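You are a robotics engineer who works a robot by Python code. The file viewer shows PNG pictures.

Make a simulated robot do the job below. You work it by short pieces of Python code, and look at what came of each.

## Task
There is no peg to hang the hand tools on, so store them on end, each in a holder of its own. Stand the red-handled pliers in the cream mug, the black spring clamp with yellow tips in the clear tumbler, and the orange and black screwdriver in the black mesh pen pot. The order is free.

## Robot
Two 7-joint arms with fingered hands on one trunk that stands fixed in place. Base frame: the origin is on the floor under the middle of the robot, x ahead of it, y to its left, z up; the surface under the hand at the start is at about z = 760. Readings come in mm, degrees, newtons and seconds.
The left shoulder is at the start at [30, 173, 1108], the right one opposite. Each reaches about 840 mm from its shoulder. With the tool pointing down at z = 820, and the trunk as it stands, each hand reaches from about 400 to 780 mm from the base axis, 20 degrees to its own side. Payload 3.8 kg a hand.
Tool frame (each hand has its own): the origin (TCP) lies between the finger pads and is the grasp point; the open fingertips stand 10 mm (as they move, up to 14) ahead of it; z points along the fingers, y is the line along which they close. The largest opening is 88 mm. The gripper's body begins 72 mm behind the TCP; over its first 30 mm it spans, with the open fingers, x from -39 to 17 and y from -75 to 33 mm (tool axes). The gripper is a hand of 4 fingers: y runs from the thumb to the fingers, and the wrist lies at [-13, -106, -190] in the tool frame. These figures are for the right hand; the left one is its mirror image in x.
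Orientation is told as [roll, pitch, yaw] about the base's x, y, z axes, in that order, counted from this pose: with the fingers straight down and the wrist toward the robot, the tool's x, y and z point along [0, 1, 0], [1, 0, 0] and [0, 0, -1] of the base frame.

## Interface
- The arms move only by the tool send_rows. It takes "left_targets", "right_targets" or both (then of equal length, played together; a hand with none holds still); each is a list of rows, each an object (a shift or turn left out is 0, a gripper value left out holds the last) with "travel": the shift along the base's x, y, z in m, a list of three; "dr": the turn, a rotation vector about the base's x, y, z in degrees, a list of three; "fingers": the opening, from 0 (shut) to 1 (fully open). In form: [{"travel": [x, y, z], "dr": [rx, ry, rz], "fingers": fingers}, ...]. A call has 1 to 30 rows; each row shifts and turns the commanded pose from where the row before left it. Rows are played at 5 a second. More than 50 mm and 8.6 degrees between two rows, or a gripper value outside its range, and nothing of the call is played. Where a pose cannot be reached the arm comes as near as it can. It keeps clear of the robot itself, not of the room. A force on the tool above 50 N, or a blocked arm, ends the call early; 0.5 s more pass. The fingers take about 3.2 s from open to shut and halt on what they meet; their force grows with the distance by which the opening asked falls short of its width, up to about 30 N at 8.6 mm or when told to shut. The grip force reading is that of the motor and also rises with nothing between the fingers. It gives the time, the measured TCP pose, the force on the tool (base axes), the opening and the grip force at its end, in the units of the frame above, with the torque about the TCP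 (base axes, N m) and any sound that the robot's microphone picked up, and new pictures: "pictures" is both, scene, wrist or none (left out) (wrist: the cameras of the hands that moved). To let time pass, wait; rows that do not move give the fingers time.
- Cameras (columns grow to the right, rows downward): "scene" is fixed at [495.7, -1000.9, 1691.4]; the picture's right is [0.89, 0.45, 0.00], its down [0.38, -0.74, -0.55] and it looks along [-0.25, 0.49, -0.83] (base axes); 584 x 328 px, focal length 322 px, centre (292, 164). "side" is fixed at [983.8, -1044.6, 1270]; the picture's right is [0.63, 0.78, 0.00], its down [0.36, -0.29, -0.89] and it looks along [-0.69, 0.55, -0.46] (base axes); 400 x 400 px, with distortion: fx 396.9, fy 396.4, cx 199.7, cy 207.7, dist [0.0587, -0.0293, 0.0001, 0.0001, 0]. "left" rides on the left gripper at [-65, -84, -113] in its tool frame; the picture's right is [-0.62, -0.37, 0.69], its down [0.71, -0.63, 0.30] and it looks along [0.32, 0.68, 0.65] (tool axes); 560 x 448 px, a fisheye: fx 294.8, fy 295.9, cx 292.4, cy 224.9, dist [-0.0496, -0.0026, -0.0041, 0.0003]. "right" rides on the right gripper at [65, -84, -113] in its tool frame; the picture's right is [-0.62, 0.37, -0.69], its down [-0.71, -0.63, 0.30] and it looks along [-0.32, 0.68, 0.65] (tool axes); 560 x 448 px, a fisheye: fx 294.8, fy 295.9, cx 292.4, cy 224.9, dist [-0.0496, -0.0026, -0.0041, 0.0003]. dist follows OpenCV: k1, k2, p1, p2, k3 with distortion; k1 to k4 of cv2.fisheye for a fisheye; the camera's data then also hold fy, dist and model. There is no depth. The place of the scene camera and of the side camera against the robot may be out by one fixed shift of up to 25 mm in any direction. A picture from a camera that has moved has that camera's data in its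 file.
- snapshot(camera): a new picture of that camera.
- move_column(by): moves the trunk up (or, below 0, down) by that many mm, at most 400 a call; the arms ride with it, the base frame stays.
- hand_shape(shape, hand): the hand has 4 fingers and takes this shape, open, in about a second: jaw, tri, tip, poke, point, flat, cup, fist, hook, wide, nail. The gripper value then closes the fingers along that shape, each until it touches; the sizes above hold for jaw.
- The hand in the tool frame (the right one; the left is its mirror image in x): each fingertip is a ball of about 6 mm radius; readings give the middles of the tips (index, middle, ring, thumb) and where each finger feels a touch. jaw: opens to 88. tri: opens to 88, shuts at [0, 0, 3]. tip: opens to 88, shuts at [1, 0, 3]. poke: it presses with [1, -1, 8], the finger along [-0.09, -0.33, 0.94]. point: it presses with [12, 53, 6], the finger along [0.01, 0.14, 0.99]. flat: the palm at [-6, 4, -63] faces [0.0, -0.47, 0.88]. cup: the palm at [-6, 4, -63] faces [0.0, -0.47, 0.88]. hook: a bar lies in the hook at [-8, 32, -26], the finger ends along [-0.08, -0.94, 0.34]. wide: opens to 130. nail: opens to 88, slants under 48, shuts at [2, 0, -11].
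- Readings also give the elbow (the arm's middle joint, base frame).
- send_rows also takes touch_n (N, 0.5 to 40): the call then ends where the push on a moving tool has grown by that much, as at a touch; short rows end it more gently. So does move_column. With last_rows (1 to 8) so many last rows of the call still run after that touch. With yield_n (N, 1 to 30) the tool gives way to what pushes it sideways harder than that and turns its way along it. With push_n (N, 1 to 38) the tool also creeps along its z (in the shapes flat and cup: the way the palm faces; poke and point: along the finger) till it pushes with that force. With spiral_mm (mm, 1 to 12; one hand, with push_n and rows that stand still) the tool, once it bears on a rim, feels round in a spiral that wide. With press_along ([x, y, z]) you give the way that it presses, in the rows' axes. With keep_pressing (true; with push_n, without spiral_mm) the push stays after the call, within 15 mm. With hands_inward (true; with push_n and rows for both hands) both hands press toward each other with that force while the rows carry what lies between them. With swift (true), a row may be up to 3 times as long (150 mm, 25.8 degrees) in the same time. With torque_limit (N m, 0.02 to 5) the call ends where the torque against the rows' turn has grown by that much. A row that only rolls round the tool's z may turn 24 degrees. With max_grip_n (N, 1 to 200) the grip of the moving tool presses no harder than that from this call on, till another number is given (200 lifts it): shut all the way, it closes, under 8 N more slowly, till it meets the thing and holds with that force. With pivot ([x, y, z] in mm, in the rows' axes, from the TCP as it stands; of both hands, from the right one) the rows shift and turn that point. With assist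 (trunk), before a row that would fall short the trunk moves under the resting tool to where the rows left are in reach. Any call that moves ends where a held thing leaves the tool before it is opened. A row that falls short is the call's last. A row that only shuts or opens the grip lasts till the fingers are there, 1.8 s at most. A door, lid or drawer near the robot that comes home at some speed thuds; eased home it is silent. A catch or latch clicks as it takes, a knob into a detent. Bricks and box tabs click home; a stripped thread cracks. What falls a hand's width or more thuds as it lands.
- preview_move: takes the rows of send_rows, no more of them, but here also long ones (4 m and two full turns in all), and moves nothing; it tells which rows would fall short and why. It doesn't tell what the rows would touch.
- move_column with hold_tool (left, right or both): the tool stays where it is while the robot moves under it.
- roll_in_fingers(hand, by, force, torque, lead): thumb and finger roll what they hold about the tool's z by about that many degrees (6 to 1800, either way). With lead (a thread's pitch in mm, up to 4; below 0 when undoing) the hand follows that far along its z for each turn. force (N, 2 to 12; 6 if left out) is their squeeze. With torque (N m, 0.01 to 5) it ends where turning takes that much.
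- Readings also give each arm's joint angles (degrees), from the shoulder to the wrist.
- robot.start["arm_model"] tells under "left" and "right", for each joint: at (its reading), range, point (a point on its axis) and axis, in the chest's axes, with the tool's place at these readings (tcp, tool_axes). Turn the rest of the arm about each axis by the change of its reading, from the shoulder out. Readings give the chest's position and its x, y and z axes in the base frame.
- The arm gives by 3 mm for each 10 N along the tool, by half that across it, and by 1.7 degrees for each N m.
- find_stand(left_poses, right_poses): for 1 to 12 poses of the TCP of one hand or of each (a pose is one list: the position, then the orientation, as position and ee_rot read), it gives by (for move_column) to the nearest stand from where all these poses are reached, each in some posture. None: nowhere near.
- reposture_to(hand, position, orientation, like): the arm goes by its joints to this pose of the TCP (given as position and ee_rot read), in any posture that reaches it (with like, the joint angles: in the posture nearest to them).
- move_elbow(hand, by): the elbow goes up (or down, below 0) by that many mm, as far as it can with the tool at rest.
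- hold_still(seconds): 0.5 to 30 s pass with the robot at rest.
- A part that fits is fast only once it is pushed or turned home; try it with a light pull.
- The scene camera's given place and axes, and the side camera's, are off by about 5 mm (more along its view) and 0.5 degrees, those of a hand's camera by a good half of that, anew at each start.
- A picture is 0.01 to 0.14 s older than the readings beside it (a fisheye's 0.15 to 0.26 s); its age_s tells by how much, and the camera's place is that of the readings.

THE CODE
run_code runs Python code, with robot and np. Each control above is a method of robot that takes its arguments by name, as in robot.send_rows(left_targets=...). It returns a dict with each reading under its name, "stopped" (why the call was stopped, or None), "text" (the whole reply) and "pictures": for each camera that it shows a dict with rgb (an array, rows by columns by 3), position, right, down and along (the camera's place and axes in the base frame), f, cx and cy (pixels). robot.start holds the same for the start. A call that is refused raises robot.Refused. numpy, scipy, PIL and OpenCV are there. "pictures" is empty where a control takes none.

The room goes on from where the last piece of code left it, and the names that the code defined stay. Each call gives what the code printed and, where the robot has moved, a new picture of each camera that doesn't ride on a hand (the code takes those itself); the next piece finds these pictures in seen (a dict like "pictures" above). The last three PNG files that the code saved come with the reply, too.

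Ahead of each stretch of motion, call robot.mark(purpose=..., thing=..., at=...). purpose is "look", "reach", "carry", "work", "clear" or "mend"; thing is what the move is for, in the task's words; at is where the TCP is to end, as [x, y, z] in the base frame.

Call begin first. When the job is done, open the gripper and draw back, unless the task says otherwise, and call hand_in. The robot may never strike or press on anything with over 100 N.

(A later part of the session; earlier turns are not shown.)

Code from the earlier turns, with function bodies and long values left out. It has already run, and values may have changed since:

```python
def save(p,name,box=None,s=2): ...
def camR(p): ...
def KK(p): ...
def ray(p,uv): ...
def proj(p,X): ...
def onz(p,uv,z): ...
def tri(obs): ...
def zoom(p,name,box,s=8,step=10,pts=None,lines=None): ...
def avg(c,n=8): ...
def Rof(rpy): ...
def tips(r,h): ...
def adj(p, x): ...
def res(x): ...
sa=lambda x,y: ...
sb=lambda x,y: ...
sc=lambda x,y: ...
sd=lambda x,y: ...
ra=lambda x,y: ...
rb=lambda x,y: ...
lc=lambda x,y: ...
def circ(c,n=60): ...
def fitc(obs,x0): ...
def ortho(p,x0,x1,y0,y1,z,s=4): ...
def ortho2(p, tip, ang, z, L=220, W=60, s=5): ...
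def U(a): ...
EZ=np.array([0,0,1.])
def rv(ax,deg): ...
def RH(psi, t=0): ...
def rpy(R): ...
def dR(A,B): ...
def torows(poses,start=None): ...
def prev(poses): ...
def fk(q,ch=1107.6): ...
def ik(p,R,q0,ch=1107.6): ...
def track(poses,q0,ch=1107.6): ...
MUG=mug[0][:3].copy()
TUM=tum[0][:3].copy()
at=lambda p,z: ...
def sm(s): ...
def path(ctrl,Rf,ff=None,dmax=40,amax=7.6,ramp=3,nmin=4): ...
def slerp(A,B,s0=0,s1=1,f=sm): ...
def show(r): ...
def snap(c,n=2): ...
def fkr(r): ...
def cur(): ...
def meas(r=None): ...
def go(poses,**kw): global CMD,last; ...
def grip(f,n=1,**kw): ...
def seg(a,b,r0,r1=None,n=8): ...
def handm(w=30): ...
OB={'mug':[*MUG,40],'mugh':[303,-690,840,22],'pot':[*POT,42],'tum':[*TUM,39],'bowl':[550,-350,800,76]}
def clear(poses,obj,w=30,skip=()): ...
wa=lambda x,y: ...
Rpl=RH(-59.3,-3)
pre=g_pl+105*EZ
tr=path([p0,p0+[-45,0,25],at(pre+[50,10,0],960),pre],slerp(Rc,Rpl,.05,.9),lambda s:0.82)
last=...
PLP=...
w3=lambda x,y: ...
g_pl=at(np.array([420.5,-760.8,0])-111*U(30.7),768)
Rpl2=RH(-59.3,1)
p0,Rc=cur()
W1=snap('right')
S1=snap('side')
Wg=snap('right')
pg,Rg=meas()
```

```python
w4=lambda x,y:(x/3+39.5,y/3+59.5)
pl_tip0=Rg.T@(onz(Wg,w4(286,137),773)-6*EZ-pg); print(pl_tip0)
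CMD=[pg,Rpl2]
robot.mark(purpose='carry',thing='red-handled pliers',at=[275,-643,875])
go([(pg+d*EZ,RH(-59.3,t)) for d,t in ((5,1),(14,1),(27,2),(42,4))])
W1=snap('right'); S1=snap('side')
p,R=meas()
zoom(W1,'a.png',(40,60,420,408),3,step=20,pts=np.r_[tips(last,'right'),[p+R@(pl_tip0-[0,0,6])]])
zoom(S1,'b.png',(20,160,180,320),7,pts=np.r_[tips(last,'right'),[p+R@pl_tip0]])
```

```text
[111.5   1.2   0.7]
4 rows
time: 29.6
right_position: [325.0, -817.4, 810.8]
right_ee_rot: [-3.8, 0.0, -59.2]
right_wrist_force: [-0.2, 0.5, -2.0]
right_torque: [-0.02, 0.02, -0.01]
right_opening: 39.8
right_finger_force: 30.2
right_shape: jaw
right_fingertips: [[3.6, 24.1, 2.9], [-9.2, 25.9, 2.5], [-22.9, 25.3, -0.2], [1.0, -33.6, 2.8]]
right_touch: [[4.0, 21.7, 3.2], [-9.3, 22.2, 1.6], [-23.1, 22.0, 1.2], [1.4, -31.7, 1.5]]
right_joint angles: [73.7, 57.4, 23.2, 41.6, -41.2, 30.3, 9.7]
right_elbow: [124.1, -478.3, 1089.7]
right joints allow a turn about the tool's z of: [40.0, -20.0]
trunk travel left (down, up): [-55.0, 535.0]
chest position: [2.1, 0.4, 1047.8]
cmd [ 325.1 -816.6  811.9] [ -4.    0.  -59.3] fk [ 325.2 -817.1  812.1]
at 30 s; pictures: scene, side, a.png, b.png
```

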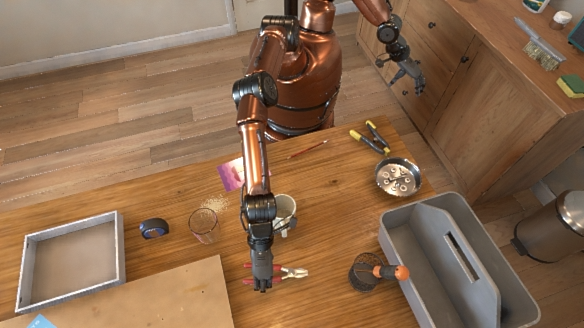

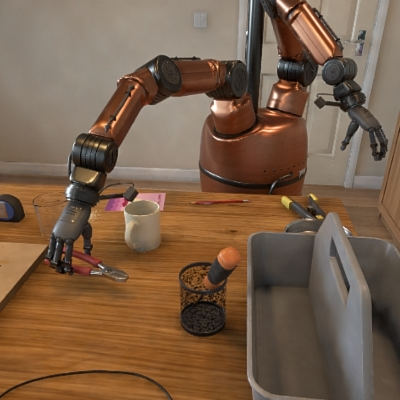

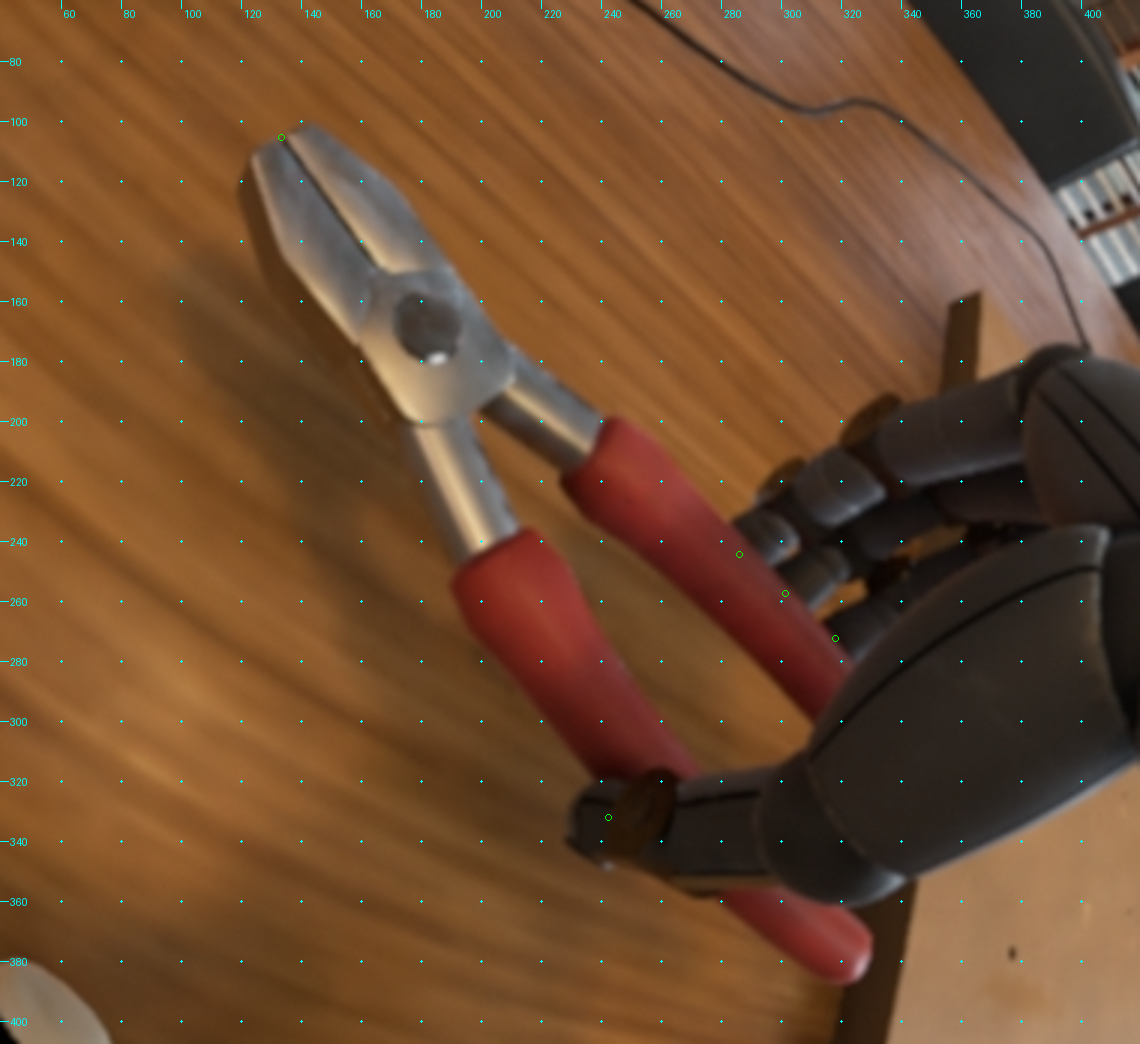

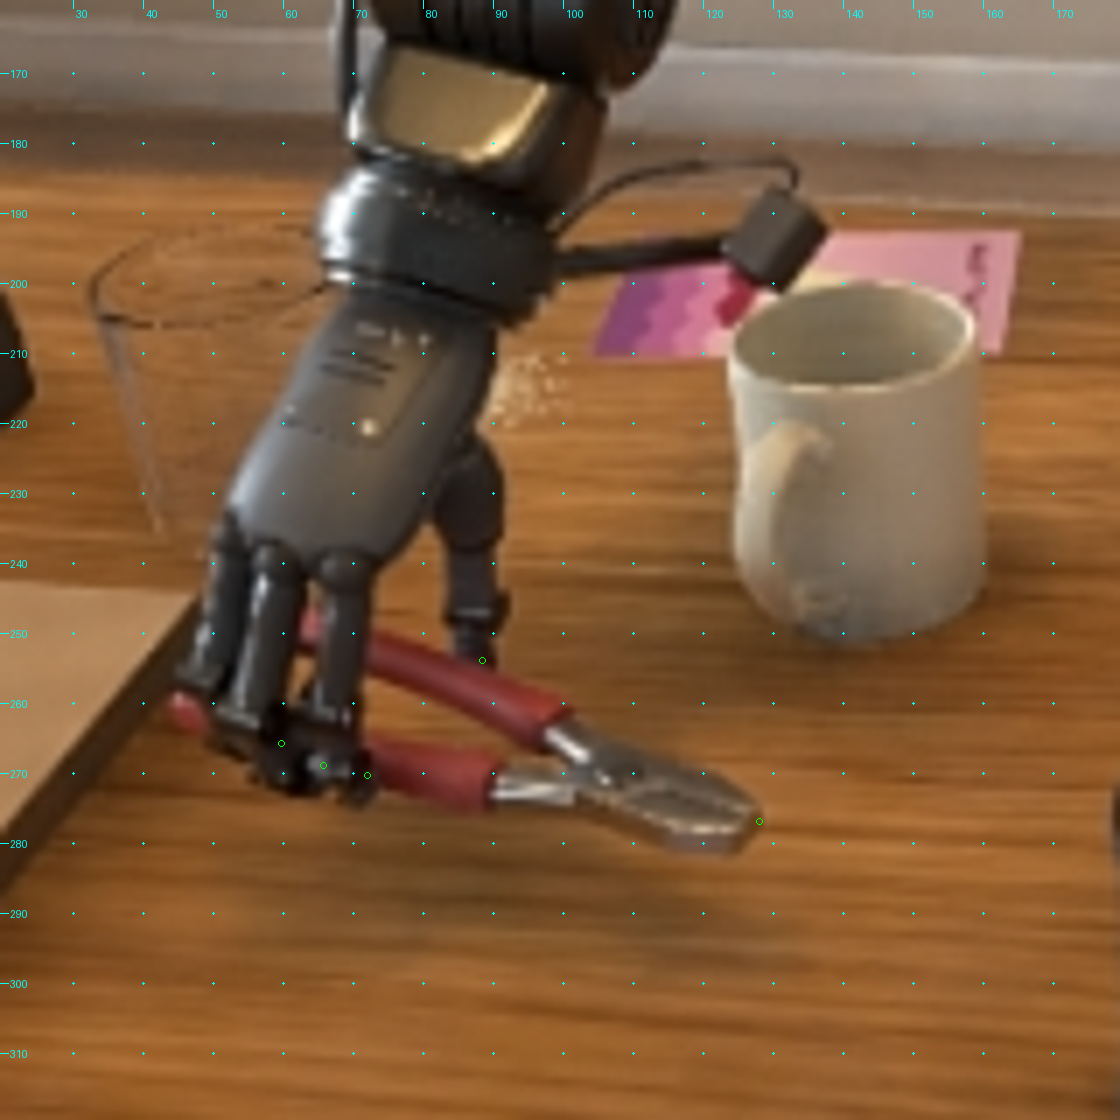

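```python
pl_tip=np.array([111.5,1,1.]); pl_mid=np.array([0,-4.2,2.]); pl_ax=(pl_tip-pl_mid)/np.linalg.norm(pl_tip-pl_mid); pn=np.cross([0,0,1.],pl_ax)
q_=lambda d,w:pl_tip-d*pl_ax+w*pn
pl_obj=seg(q_(6,0),q_(40,0),7,13)+sum([seg(q_(50,6*s),q_(80,15*s),6,8)+seg(q_(80,15*s),q_(120,20*s),8,7)+seg(q_(120,20*s),q_(170,20*s),7) for s in(1,-1)],[])
def Rm(psi,t):
    R=RH(psi,t); return R@rv([0,0,1],-2)
for psi in (-59,-45):
  for t in (78,84):
    R=Rm(psi,t); f=at(MUG,766)-R@pl_tip; print(psi,t,f,(R@pl_ax).round(2).tolist()); clear([(f,R)],pl_obj,30); clear([(f,R)],None,38)
Rmug=Rm(-52,80)
above=at(MUG,MUG[2]+22)-Rmug@pl_tip
p0,Rc=cur()
tr=path([p0,p0+[0,0,110],at(p0+[-15,55,0],1005),above],slerp(Rc,Rmug,0,.9),dmax=32,amax=6.5)
print(len(tr)); clear(tr,pl_obj)
track(tr[::3]+[tr[-1],(at(MUG,766)-Rmug@pl_tip,Rmug)],last['right_joint angles'],1047.8)
prev(tr+[(at(MUG,766)-Rmug@pl_tip,Rmug)]);
```

```text
-59 78 [ 259.5 -654.7  875.2] [0.19, 0.1, -0.98]
hand {'table': (56, 0), 'mug': (7, 0), 'mugh': (21, 0), 'pot': (178, 0), 'tum': (155, 0), 'bowl': (147, 0), 'sd': (233, 0), 'caddy': (134, 0)}
obj {'table': (5, 0), 'mug': (6, 0), 'mugh': (14, 0), 'pot': (241, 0), 'tum': (156, 0), 'bowl': (317, 0), 'sd': (301, 0), 'caddy': (255, 0)}
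hand {'table': (56, 0), 'mug': (8, 0), 'mugh': (21, 0), 'pot': (178, 0), 'tum': (156, 0), 'bowl': (147, 0), 'sd': (233, 0), 'caddy': (134, 0)}
-59 84 [ 269.4 -648.7  877. ] [0.1, 0.05, -0.99]
hand {'table': (45, 0), 'mug': (7, 0), 'mugh': (20, 0), 'pot': (168, 0), 'tum': (166, 0), 'bowl': (123, 0), 'sd': (223, 0), 'caddy': (121, 0)}
obj {'table': (5, 0), 'mug': (12, 0), 'mugh': (13, 0), 'pot': (237, 0), 'tum': (167, 0), 'bowl': (314, 0), 'sd': (298, 0), 'caddy': (252, 0)}
hand {'table': (45, 0), 'mug': (8, 0), 'mugh': (19, 0), 'pot': (168, 0), 'tum': (167, 0), 'bowl': (123, 0), 'sd': (223, 0), 'caddy': (121, 0)}
-45 78 [ 263.4 -658.5  875.2] [0.16, 0.14, -0.98]
hand {'table': (56, 0), 'mug': (7, 0), 'mugh': (21, 0), 'pot': (187, 0), 'tum': (155, 0), 'bowl': (172, 0), 'sd': (241, 0), 'caddy': (176, 0)}
obj {'table': (5, 0), 'mug': (6, 0), 'mugh': (10, 0), 'pot': (238, 0), 'tum': (155, 0), 'bowl': (317, 0), 'sd': (299, 0), 'caddy': (255, 0)}
hand {'table': (56, 0), 'mug': (8, 0), 'mugh': (21, 0), 'pot': (187, 0), 'tum': (155, 0), 'bowl': (172, 0), 'sd': (241, 0), 'caddy': (176, 0)}
-45 84 [ 271.6 -650.4  877. ] [0.09, 0.07, -0.99]
hand {'table': (45, 0), 'mug': (7, 0), 'mugh': (22, 0), 'pot': (180, 0), 'tum': (166, 0), 'bowl': (149, 0), 'sd': (235, 0), 'caddy': (166, 0)}
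obj {'table': (5, 0), 'mug': (12, 0), 'mugh': (11, 0), 'pot': (233, 0), 'tum': (167, 0), 'bowl': (314, 0), 'sd': (294, 0), 'caddy': (252, 0)}
hand {'table': (45, 0), 'mug': (8, 0), 'mugh': (21, 0), 'pot': (180, 0), 'tum': (167, 0), 'bowl': (149, 0), 'sd': (235, 0), 'caddy': (166, 0)}
17
hand {'table': (52, 0), 'mug': (71, 0), 'mugh': (65, 0), 'pot': (168, 0), 'tum': (147, 0), 'bowl': (233, 16), 'sd': (196, 6), 'caddy': (172, 11)}
obj {'table': (42, 0), 'mug': (25, 14), 'mugh': (32, 12), 'pot': (114, 0), 'tum': (122, 1), 'bowl': (327, 16), 'sd': (169, 0), 'caddy': (220, 3)}
[ 325. -816.  822.] [ 73.  56.  23.  43. -41.  31.  10.] err 0.0 0.0 elbow [ 124. -479. 1100.] wrist [ 272. -725. 1012.]
[ 322. -807.  886.] [ 65.  45.  11.  53. -52.  32.  21.] err 0.0 0.0 elbow [ 142. -456. 1160.] wrist [ 303. -692. 1070.]
[ 317. -790.  926.] [ 53.  39.  -3.  63. -71.  37.  35.] err 0.0 0.0 elbow [ 169. -425. 1197.] wrist [ 340. -645. 1087.]
[ 309. -768.  956.] [ 42.  37. -12.  73. -90.  46.  46.] err 0.0 0.0 elbow [ 189. -399. 1219.] wrist [ 365. -596. 1078.]
[ 296. -731.  980.] [  34.   35.  -17.   86. -105.   59.   53.] err 0.0 0.0 elbow [ 201. -376. 1235.] wrist [ 372. -541. 1052.]
[ 268. -664.  988.] [  27.   29.  -18.  105. -112.   72.   61.] err 0.0 0.0 elbow [ 191. -353. 1265.] wrist [ 349. -467. 1037.]
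[ 264. -654.  987.] [  26.   28.  -18.  107. -112.   73.   62.] err 0.0 0.0 elbow [ 189. -351. 1268.] wrist [ 345. -458. 1036.]
[ 264. -654.  876.] [  31.   45.  -18.  103. -114.   74.   75.] err 0.0 0.0 elbow [ 239. -375. 1193.] wrist [ 345. -458.  925.]
every row is in reach
right fingertips at the last pose, as now bent (base frame): [[278.0, -675.0, 870.0], [278.0, -678.0, 883.0], [278.0, -677.0, 897.0], [242.0, -630.0, 875.0]]
at 30 s; pictures: scene, side
```

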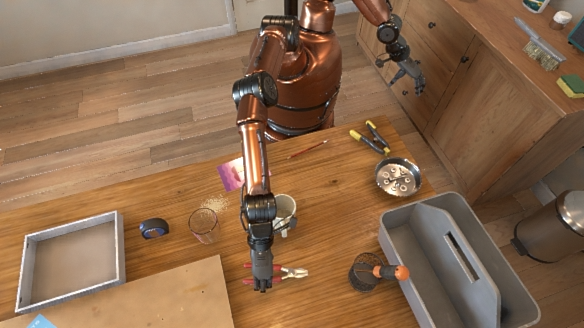

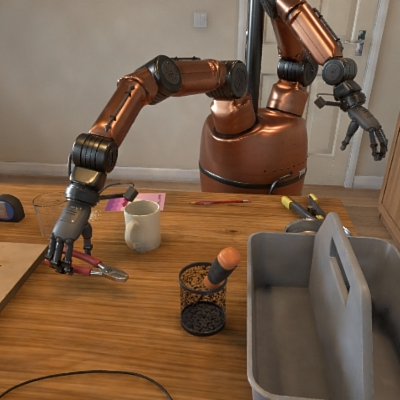

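```python
robot.mark(purpose='carry',thing='red-handled pliers',at=(at(MUG,766)-Rmug@pl_tip).tolist())
go(tr)
W1=snap('right'); S1=snap('side'); S2=snap('scene')
p,R=meas(); L=[np.array([p+R@q_(d,w*s) for d,w in((0,0),(45,0),(80,15),(120,20),(174,20))]) for s in(1,-1)]+[circ([*MUG,40])]
zoom(W1,'a.png',(0,0,400,400),3,step=20,lines=L)
zoom(S1,'b.png',(80,80,240,260),5,lines=L)
zoom(S2,'c.png',(230,120,370,250),7,lines=L)
```

```text
17 rows
time: 33.4
right_position: [267.4, -655.9, 986.7]
right_ee_rot: [-79.7, 2.1, -51.4]
right_wrist_force: [-0.6, 0.0, -1.5]
right_torque: [0.0, -0.01, 0.0]
right_opening: 39.7
right_finger_force: 30.3
right_shape: jaw
right_fingertips: [[3.6, 24.1, 2.9], [-9.3, 25.3, 2.8], [-22.9, 25.3, -0.2], [-0.2, -33.3, 3.4]]
right_touch: [[4.6, 21.0, 2.9], [-9.5, 22.1, 1.7], [-22.8, 21.9, 1.0], [-1.6, -31.1, 2.4]]
right_joint angles: [22.0, 28.9, -23.8, 107.3, -110.7, 70.2, 62.8]
right_elbow: [197.9, -340.3, 1270.8]
right joints allow a turn about the tool's z of: [140.0, -140.0]
trunk travel left (down, up): [-55.0, 535.0]
chest position: [0.1, -0.0, 1048.1]
cmd [ 264.4 -654.4  986.5] [-80.    2.  -51.7] fk [ 265.8 -654.7  988.8]
at 33 s; pictures: scene, side, a.png, b.png, c.png
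```

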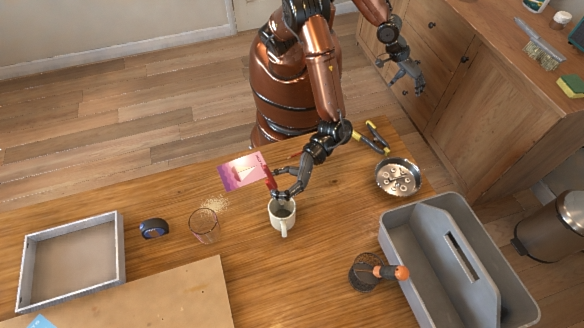

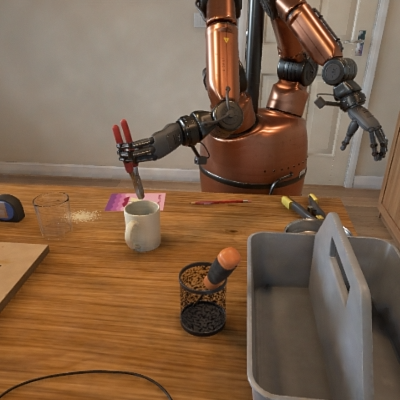

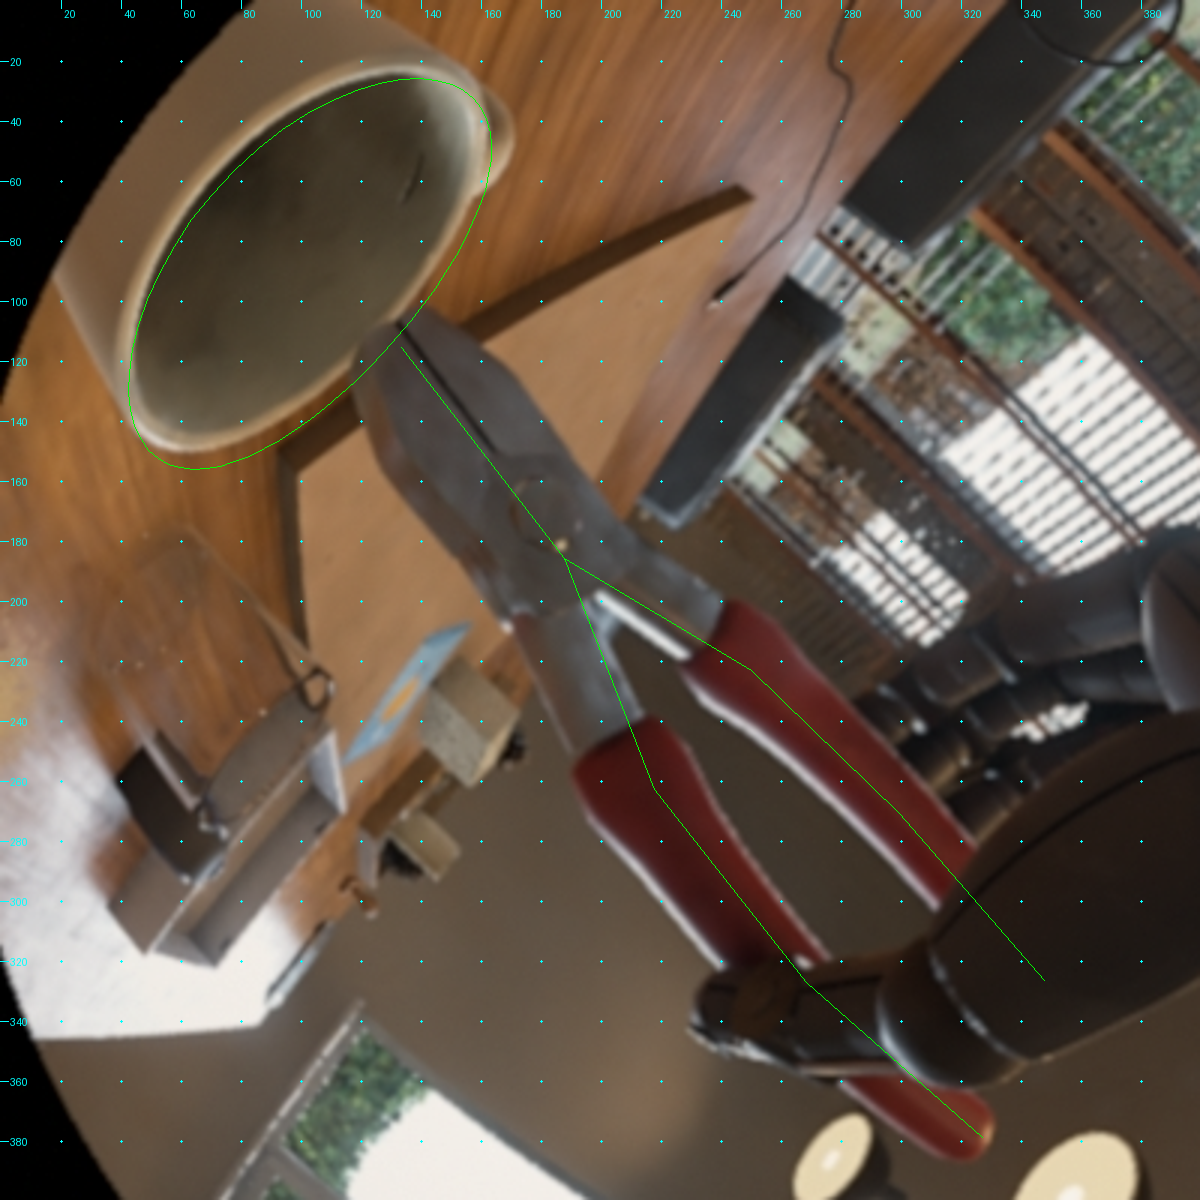

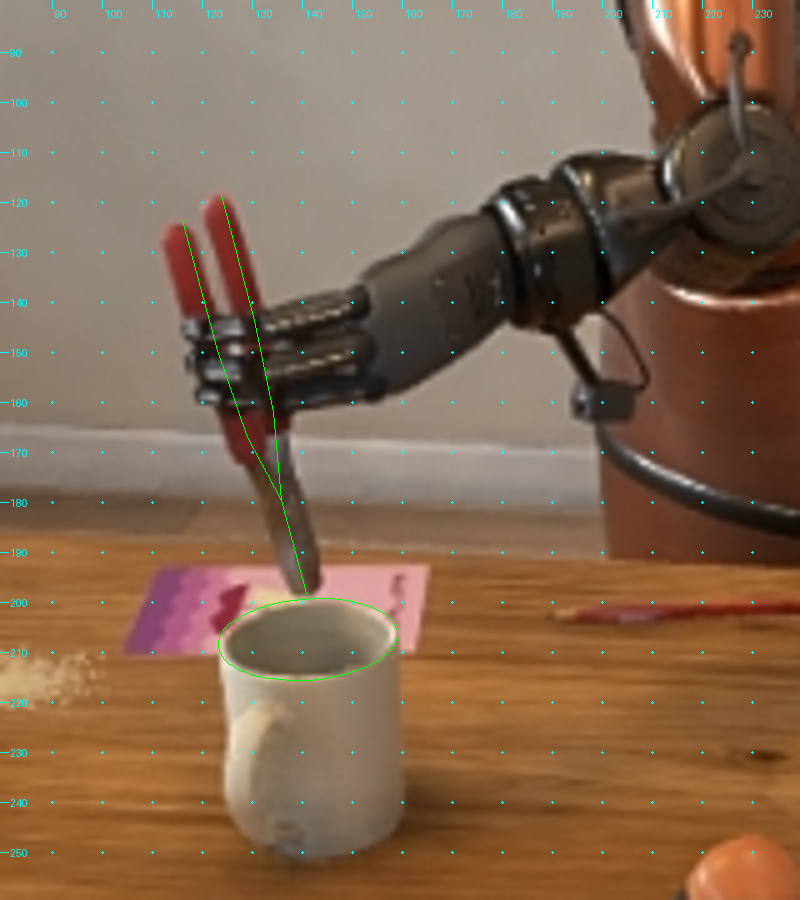

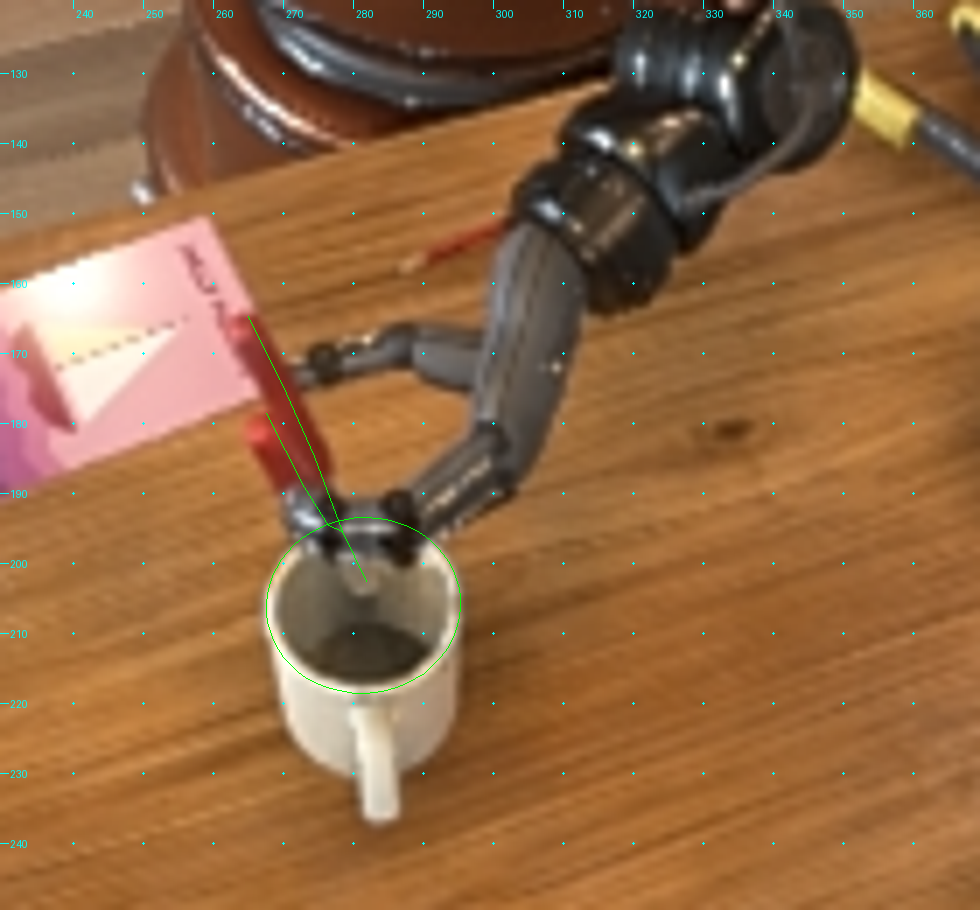

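```python
p0,Rc=cur()
f=p0+[1.5,1.5,-98]
go(path([p0,f],lambda s:Rc,dmax=22,ramp=2))
if not last['stopped']: go([(f-2.5*i*EZ,Rc) for i in range(1,9)],touch_n=2)
W1=snap('right'); S1=snap('side'); S2=snap('scene')
p,R=meas(); print(p+R@pl_tip); L=[np.array([p+R@q_(d,w*s) for d,w in((0,0),(45,0),(80,15),(120,20),(174,20))]) for s in(1,-1)]+[circ([*MUG,40])]
zoom(W1,'a.png',(0,0,440,420),3,step=20,lines=L)
zoom(S1,'b.png',(90,140,250,270),7,lines=L)
```

```text
6 rows
time: 35.0
right_position: [267.7, -653.3, 887.1]
right_ee_rot: [-79.8, 2.0, -51.6]
right_wrist_force: [-0.6, -0.3, -2.3]
right_torque: [-0.01, 0.02, 0.02]
right_opening: 39.3
right_finger_force: 29.8
right_shape: jaw
right_fingertips: [[3.6, 24.1, 2.9], [-9.3, 25.3, 2.8], [-22.9, 25.3, -0.2], [-0.2, -33.3, 3.4]]
right_touch: [[3.6, 21.4, 3.2], [-10.1, 22.3, 2.8], [-22.5, 22.0, 1.0], [-0.6, -31.5, 1.7]]
right_joint angles: [27.7, 43.8, -21.6, 103.6, -112.7, 71.8, 75.0]
right_elbow: [241.9, -365.6, 1202.1]
right joints allow a turn about the tool's z of: [120.0, -140.0]
trunk travel left (down, up): [-55.0, 535.0]
chest position: [0.8, -2.0, 1048.2]
cmd [ 265.9 -652.9  888.5] [-80.    2.  -51.7] fk [ 266.4 -653.4  887.9]
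8 rows
time: 36.9
right_position: [265.8, -653.8, 876.6]
right_ee_rot: [-79.7, 2.0, -51.6]
right_wrist_force: [0.2, 0.2, -1.7]
right_torque: [-0.02, 0.03, 0.03]
right_opening: 39.3
right_finger_force: 29.6
right_shape: jaw
right_fingertips: [[3.6, 24.1, 2.9], [-11.0, 25.1, 2.4], [-22.9, 25.3, -0.2], [-0.2, -33.3, 3.4]]
right_touch: [[3.8, 20.3, 3.3], [-9.5, 22.0, 3.6], [-23.3, 21.7, 1.3], [-1.1, -30.7, 1.5]]
right_joint angles: [28.1, 45.5, -21.6, 102.9, -112.9, 71.8, 76.1]
right_elbow: [248.3, -364.3, 1195.4]
right joints allow a turn about the tool's z of: [120.0, -140.0]
trunk travel left (down, up): [-56.0, 534.0]
chest position: [0.7, -1.9, 1048.2]
stopped in row 7 (right hand): the force on the tool changed by as much as was asked; the commanded pose now lies on the row's line, as far along as the tool got
cmd [ 266.4 -653.6  876.9] [-79.8   2.  -51.6] fk [ 266.9 -653.4  877.1]
[ 279.3 -639.7  767. ]
at 37 s; pictures: scene, side, a.png, b.png
```

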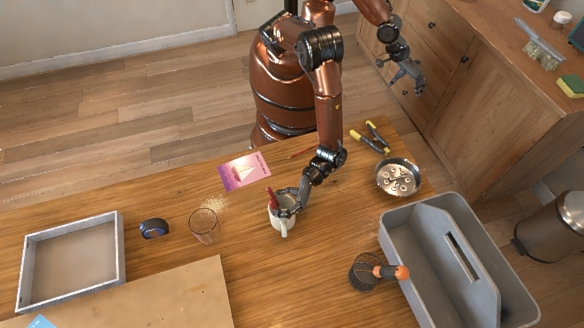

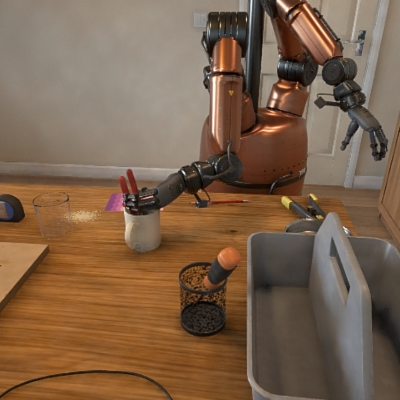

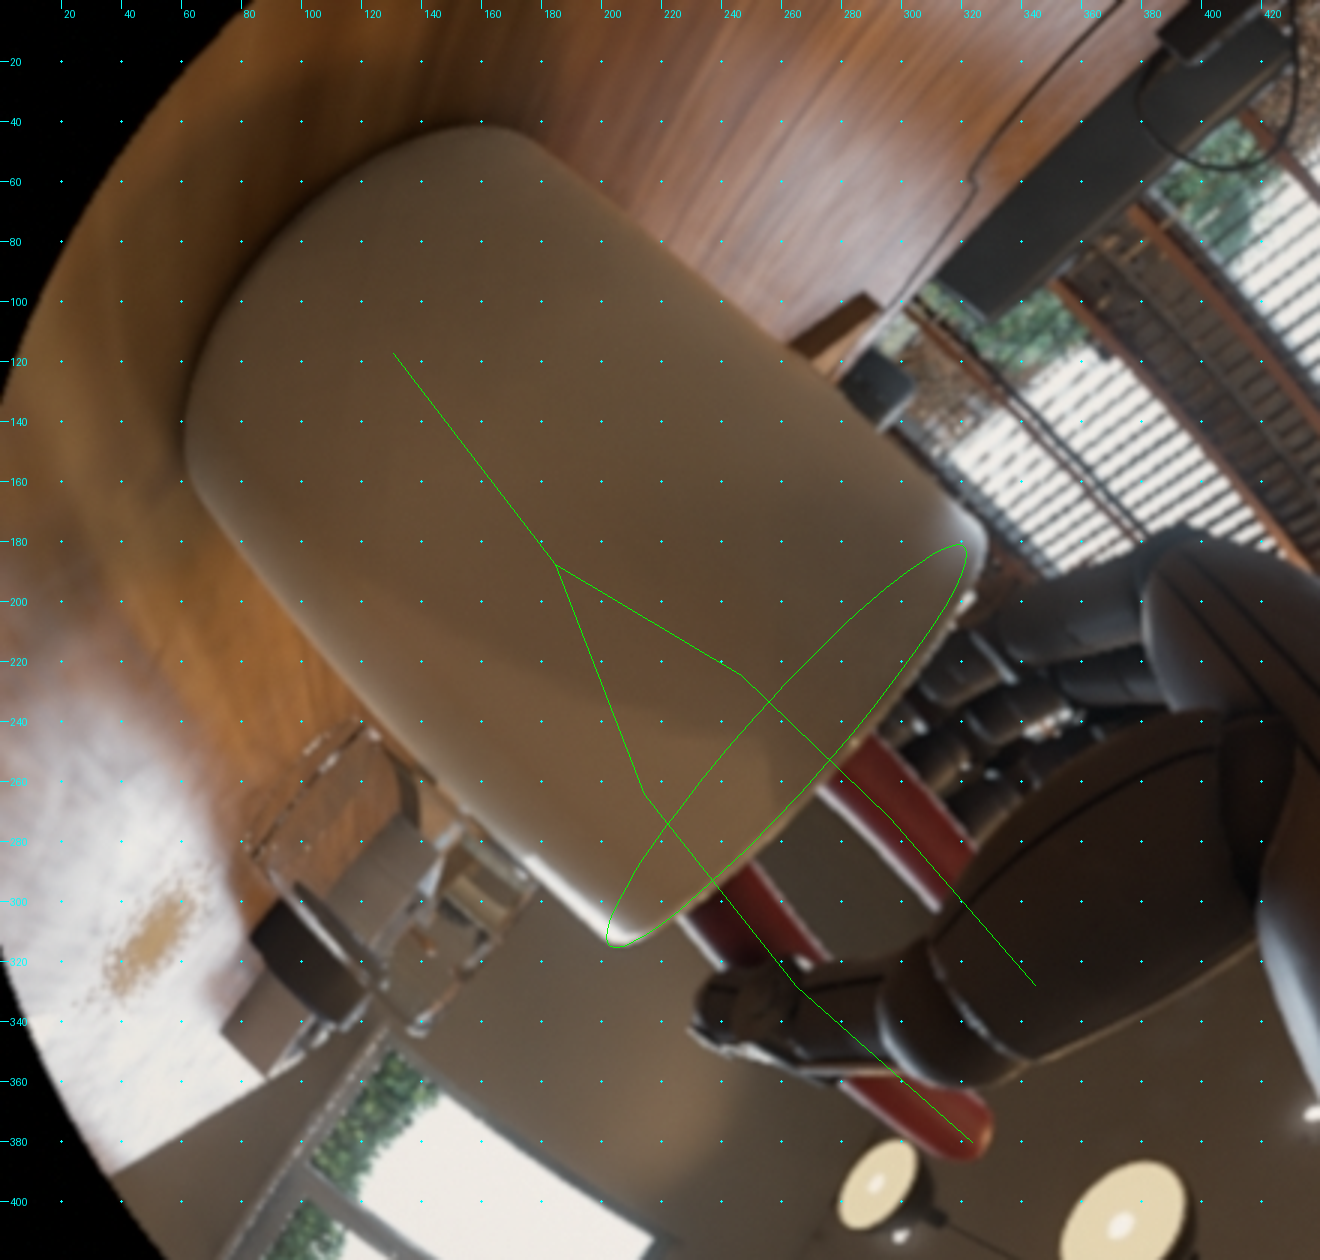

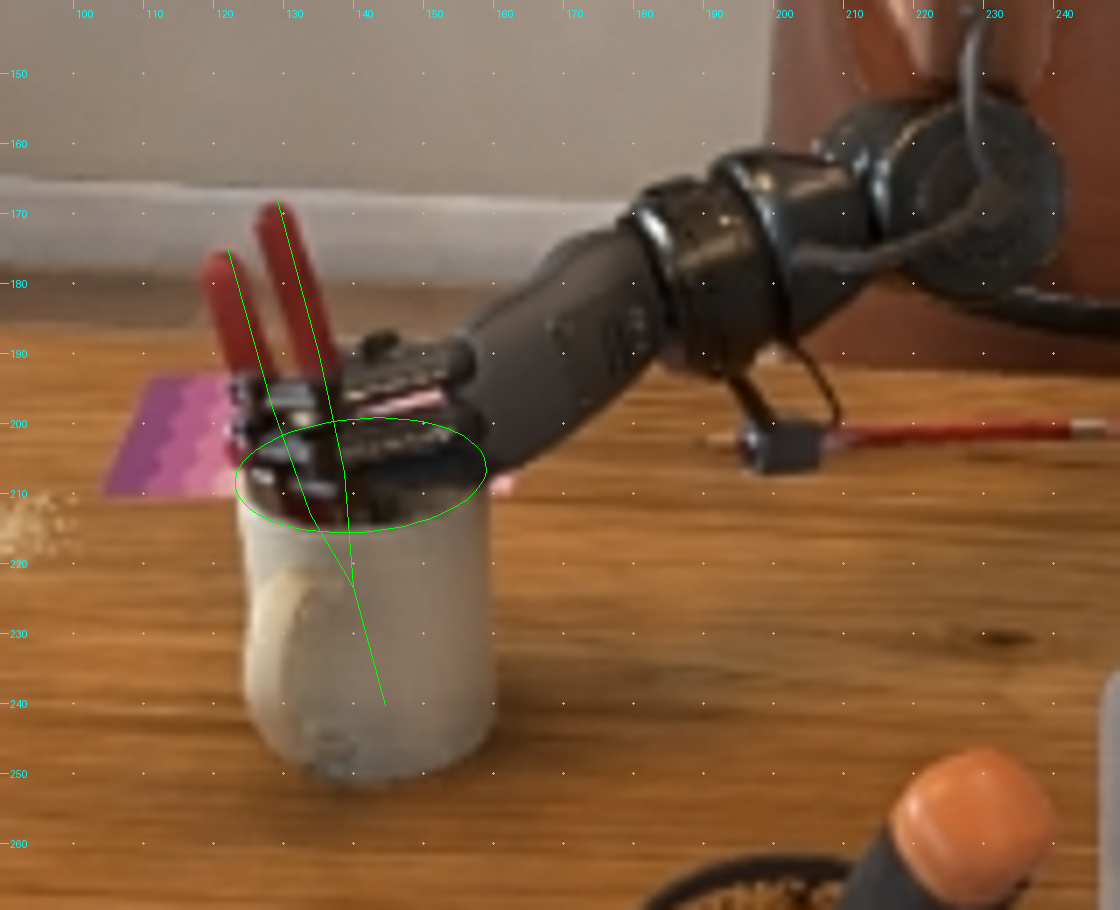

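```python
p,R=cur(); bk=-R[:,2]+0.35*EZ
robot.mark(purpose='clear',thing='red-handled pliers',at=(p+65*bk).tolist())
go([(p,R,f) for f in (0.48,0.55,0.64,0.74,0.84)]+[(p+d*bk,R,1.0) for d in (6,20,42,65)])
S1=snap('side'); S2=snap('scene')
zoom(S2,'a.png',(230,130,370,250),7)
zoom(S1,'b.png',(90,140,250,270),7)
```

```text
9 rows
time: 40.6
right_position: [316.2, -613.6, 911.0]
right_ee_rot: [-79.7, 2.0, -51.6]
right_wrist_force: [-0.5, 0.5, 0.2]
right_torque: [-0.02, -0.04, 0.0]
right_opening: 81.8
right_finger_force: 0.3
right_shape: jaw
right_fingertips: [[5.5, 50.2, 1.6], [-9.5, 50.5, 2.6], [-22.7, 50.7, 0.1], [-0.3, -50.6, 1.6]]
right_joint angles: [21.4, 43.2, -19.0, 101.4, -105.7, 76.1, 68.7]
right_elbow: [252.8, -341.9, 1214.7]
right joints allow a turn about the tool's z of: [110.0, -130.0]
trunk travel left (down, up): [-56.0, 534.0]
chest position: [0.6, -1.9, 1048.2]
cmd [ 316.7 -614.1  911.1] [-79.8   2.  -51.6] fk [ 315.  -614.2  911. ]
at 42 s; pictures: scene, side, a.png, b.png
```

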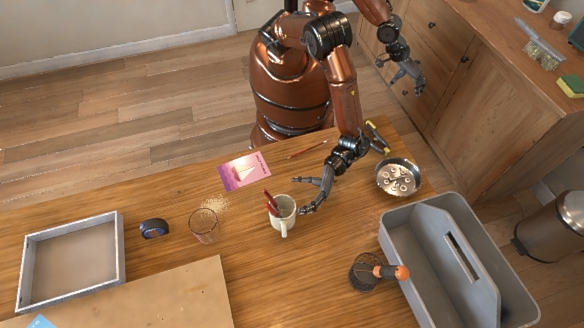

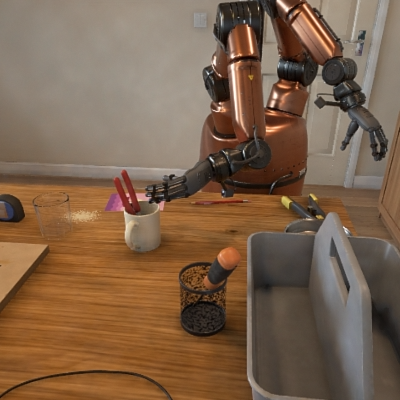

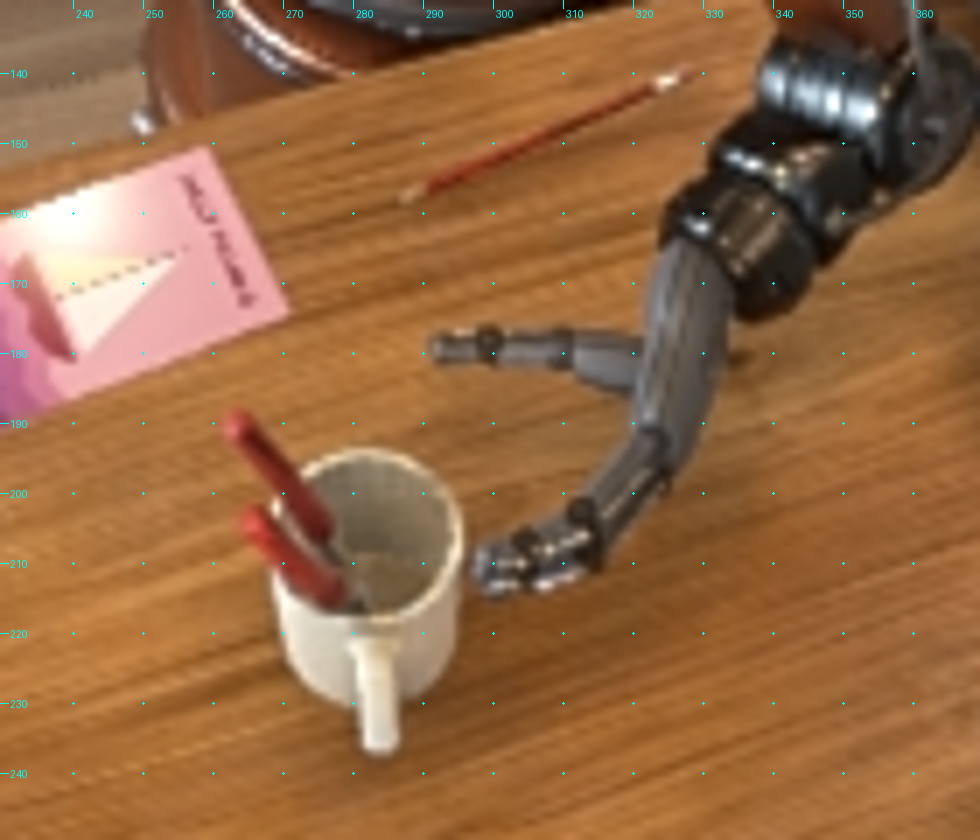

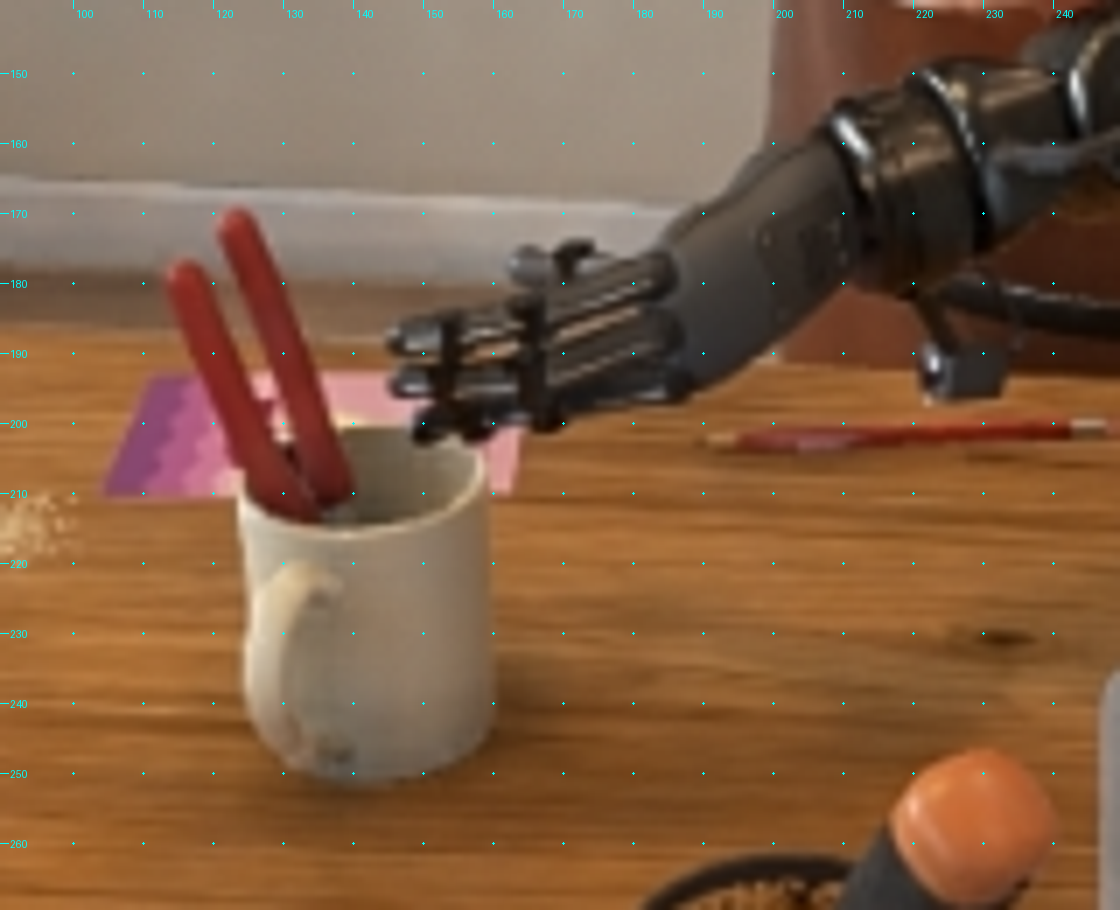

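```python
OB['pl']=[250,-665,940,40]
g_cl=at(np.array([493,-257.4,0])-137*U(-28.5)+1*U(61.5),775)
Rcl=RH(61.5,4)
p0,Rc=cur(); pre=g_cl+55*EZ
tr=path([p0,p0+[30,50,20],at(pre+[-20,-170,0],900),pre+[-5,-25,25],pre],slerp(Rc,Rcl,0,.9),lambda s:0.88)
print(len(tr)); clear(tr,None,65)
def leftclear(poses,w=65):
    m=handm(50)*[-1,1,1,1]; XL=np.array(last['left_position'])+m[:,:3]@Rof(last['left_ee_rot']).T; h=handm(w)
    return [round((np.linalg.norm((q[0]+h[:,:3]@q[1].T)[:,None]-XL[None],axis=2)-h[:,3,None]-m[None,:,3]).min()) for q in poses]
print(last['left_position'],leftclear(tr))
rest=[(g_cl,Rcl),(g_cl+[-10,-40,80],Rcl),(at(TUM,1020),RH(-122,-80)),(at(TUM,905),RH(-122,-76))]
track(tr[::4]+[tr[-1]]+rest,last['right_joint angles'],1048)
prev(tr+rest);
```

```text
21
hand {'table': (60, 20), 'mug': (62, 0), 'mugh': (74, 0), 'pot': (130, 0), 'tum': (251, 0), 'bowl': (86, 11), 'sd': (177, 1), 'pl': (64, 0), 'caddy': (89, 4)}
[456.5, -75.2, 906.7] [201, 176, 145, 121, 105, 96, 92, 93, 98, 104, 112, 119, 122, 121, 110, 100, 89, 78, 61, 46, 44]
[ 323. -603.  915.] [  20.   43.  -18.  102. -105.   77.   68.] err 0.0 0.0 elbow [ 254. -335. 1217.] wrist [ 401. -406.  966.]
[ 346. -506.  918.] [  14.   29.  -11.  122. -108.   67.   64.] err 0.0 0.0 elbow [ 208. -312. 1281.] wrist [ 365. -317. 1025.]
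[ 352. -426.  907.] [  13.   16.   -7.  134. -112.   45.   56.] err 0.0 0.0 elbow [ 146. -307. 1320.] wrist [ 313. -290. 1072.]
[ 357. -352.  891.] [  16.    9.   -7.  138. -110.   15.   40.] err 0.0 0.0 elbow [ 110. -306. 1333.] wrist [ 286. -303. 1091.]
[ 363. -275.  871.] [   5.   14.  -24.  134. -121.  -18.   39.] err 0.0 0.1 elbow [ 139. -300. 1326.] wrist [ 297. -324. 1072.]
[ 373. -191.  830.] [  10.   26.  -13.  133. -104.  -24.   22.] err 0.0 0.0 elbow [ 199. -302. 1293.] wrist [ 322. -284. 1020.]
[ 373. -191.  830.] [  10.   26.  -13.  133. -104.  -24.   22.] err 0.0 0.0 elbow [ 199. -302. 1293.] wrist [ 322. -284. 1020.]
[ 373. -191.  775.] [ 13.  36. -13. 131. -87. -26.   1.] err 0.0 0.0 elbow [ 242. -309. 1253.] wrist [ 322. -284.  965.]
[ 363. -231.  855.] [   5.   21.  -25.  132. -117.  -32.   31.] err 0.0 0.0 elbow [ 174. -298. 1310.] wrist [ 312. -324. 1045.]
[  99. -780. 1020.] [ 127.   21.   56.  109. -162.   39. -134.] err 82.0 82.0 elbow [ -29. -392. 1280.] wrist [  85. -587. 1083.]
[  99. -780.  905.] [ 127.   41.   60.  105. -162.   41. -154.] err 85.0 85.0 elbow [ -81. -438. 1199.] wrist [  75. -604. 1003.]
right hand would fall short: row 24, 25 (row 24: joint 1, 5 at its end (1 is at the shoulder); short by 89.0 mm and 25.0 degrees; another posture of the arm reaches the last pose; with assist the robot looks for a place from which the rows are in reach)
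right fingertips at the last pose, as now bent (base frame): [[75.0, -823.0, 908.0], [73.0, -822.0, 893.0], [67.0, -820.0, 881.0], [126.0, -737.0, 903.0]]
at 45 s; pictures: scene, side
```

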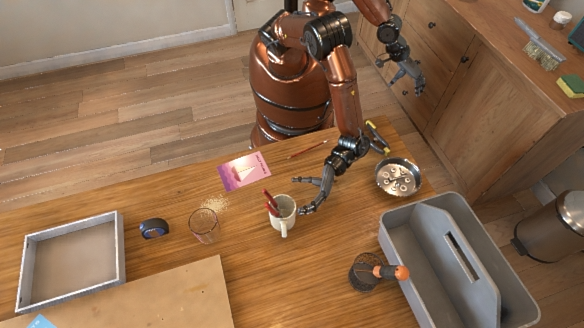

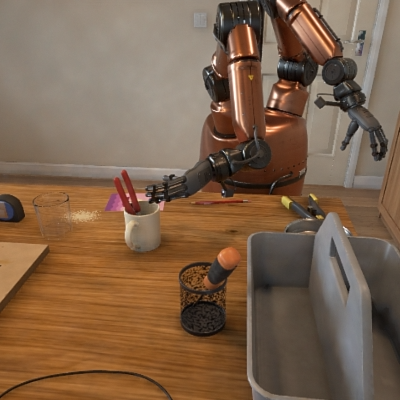

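```python
rest=[(g_cl,Rcl),(g_cl+[-10,-40,80],Rcl),(np.array([300,-420,960.]),RH(-10,-30)),(np.array([180,-600,1010.]),RH(-70,-60)),(at(TUM,1020),RH(-118,-78)),(at(TUM,905),RH(-118,-76))]
track(tr[::4]+rest,last['right_joint angles'],1048)
prev(tr+rest);
```

```text
[ 323. -603.  915.] [  20.   43.  -18.  102. -105.   77.   68.] err 0.0 0.0 elbow [ 254. -335. 1217.] wrist [ 401. -406.  966.]
[ 346. -506.  918.] [  14.   29.  -11.  122. -108.   67.   64.] err 0.0 0.0 elbow [ 208. -312. 1281.] wrist [ 365. -317. 1025.]
[ 352. -426.  907.] [  13.   16.   -7.  134. -112.   45.   56.] err 0.0 0.0 elbow [ 146. -307. 1320.] wrist [ 313. -290. 1072.]
[ 357. -352.  891.] [  16.    9.   -7.  138. -110.   15.   40.] err 0.0 0.0 elbow [ 110. -306. 1333.] wrist [ 286. -303. 1091.]
[ 363. -275.  871.] [   5.   14.  -24.  134. -121.  -18.   39.] err 0.0 0.1 elbow [ 139. -300. 1326.] wrist [ 297. -324. 1072.]
[ 373. -191.  830.] [  10.   26.  -13.  133. -104.  -24.   22.] err 0.0 0.0 elbow [ 199. -302. 1293.] wrist [ 322. -284. 1020.]
[ 373. -191.  775.] [ 13.  36. -13. 131. -87. -26.   1.] err 0.0 0.0 elbow [ 242. -309. 1253.] wrist [ 322. -284.  965.]
[ 363. -231.  855.] [   5.   21.  -25.  132. -117.  -32.   31.] err 0.0 0.0 elbow [ 174. -298. 1310.] wrist [ 312. -324. 1045.]
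[ 300. -420.  960.] [  19.    6.  -46.  120. -123.  -53.   93.] err 0.0 0.0 elbow [  75. -323. 1332.] wrist [ 177. -506. 1118.]
[ 180. -600. 1010.] [ 48.  14. -57. 116. -86. -77. 111.] err 0.0 0.0 elbow [  74. -366. 1305.] wrist [ -17. -559. 1094.]
[  99. -780. 1020.] [ 58.  27. -50. 107. -36. -65. 122.] err 0.0 0.0 elbow [  96. -414. 1255.] wrist [ -17. -598. 1047.]
[  99. -780.  905.] [ 64.  44. -44. 103. -25. -73. 117.] err 0.0 0.0 elbow [ 114. -461. 1171.] wrist [ -16. -598.  939.]
every row is in reach
right fingertips at the last pose, as now bent (base frame): [[78.0, -825.0, 908.0], [76.0, -824.0, 893.0], [70.0, -822.0, 881.0], [123.0, -736.0, 903.0]]
at 47 s; pictures: scene, side
```

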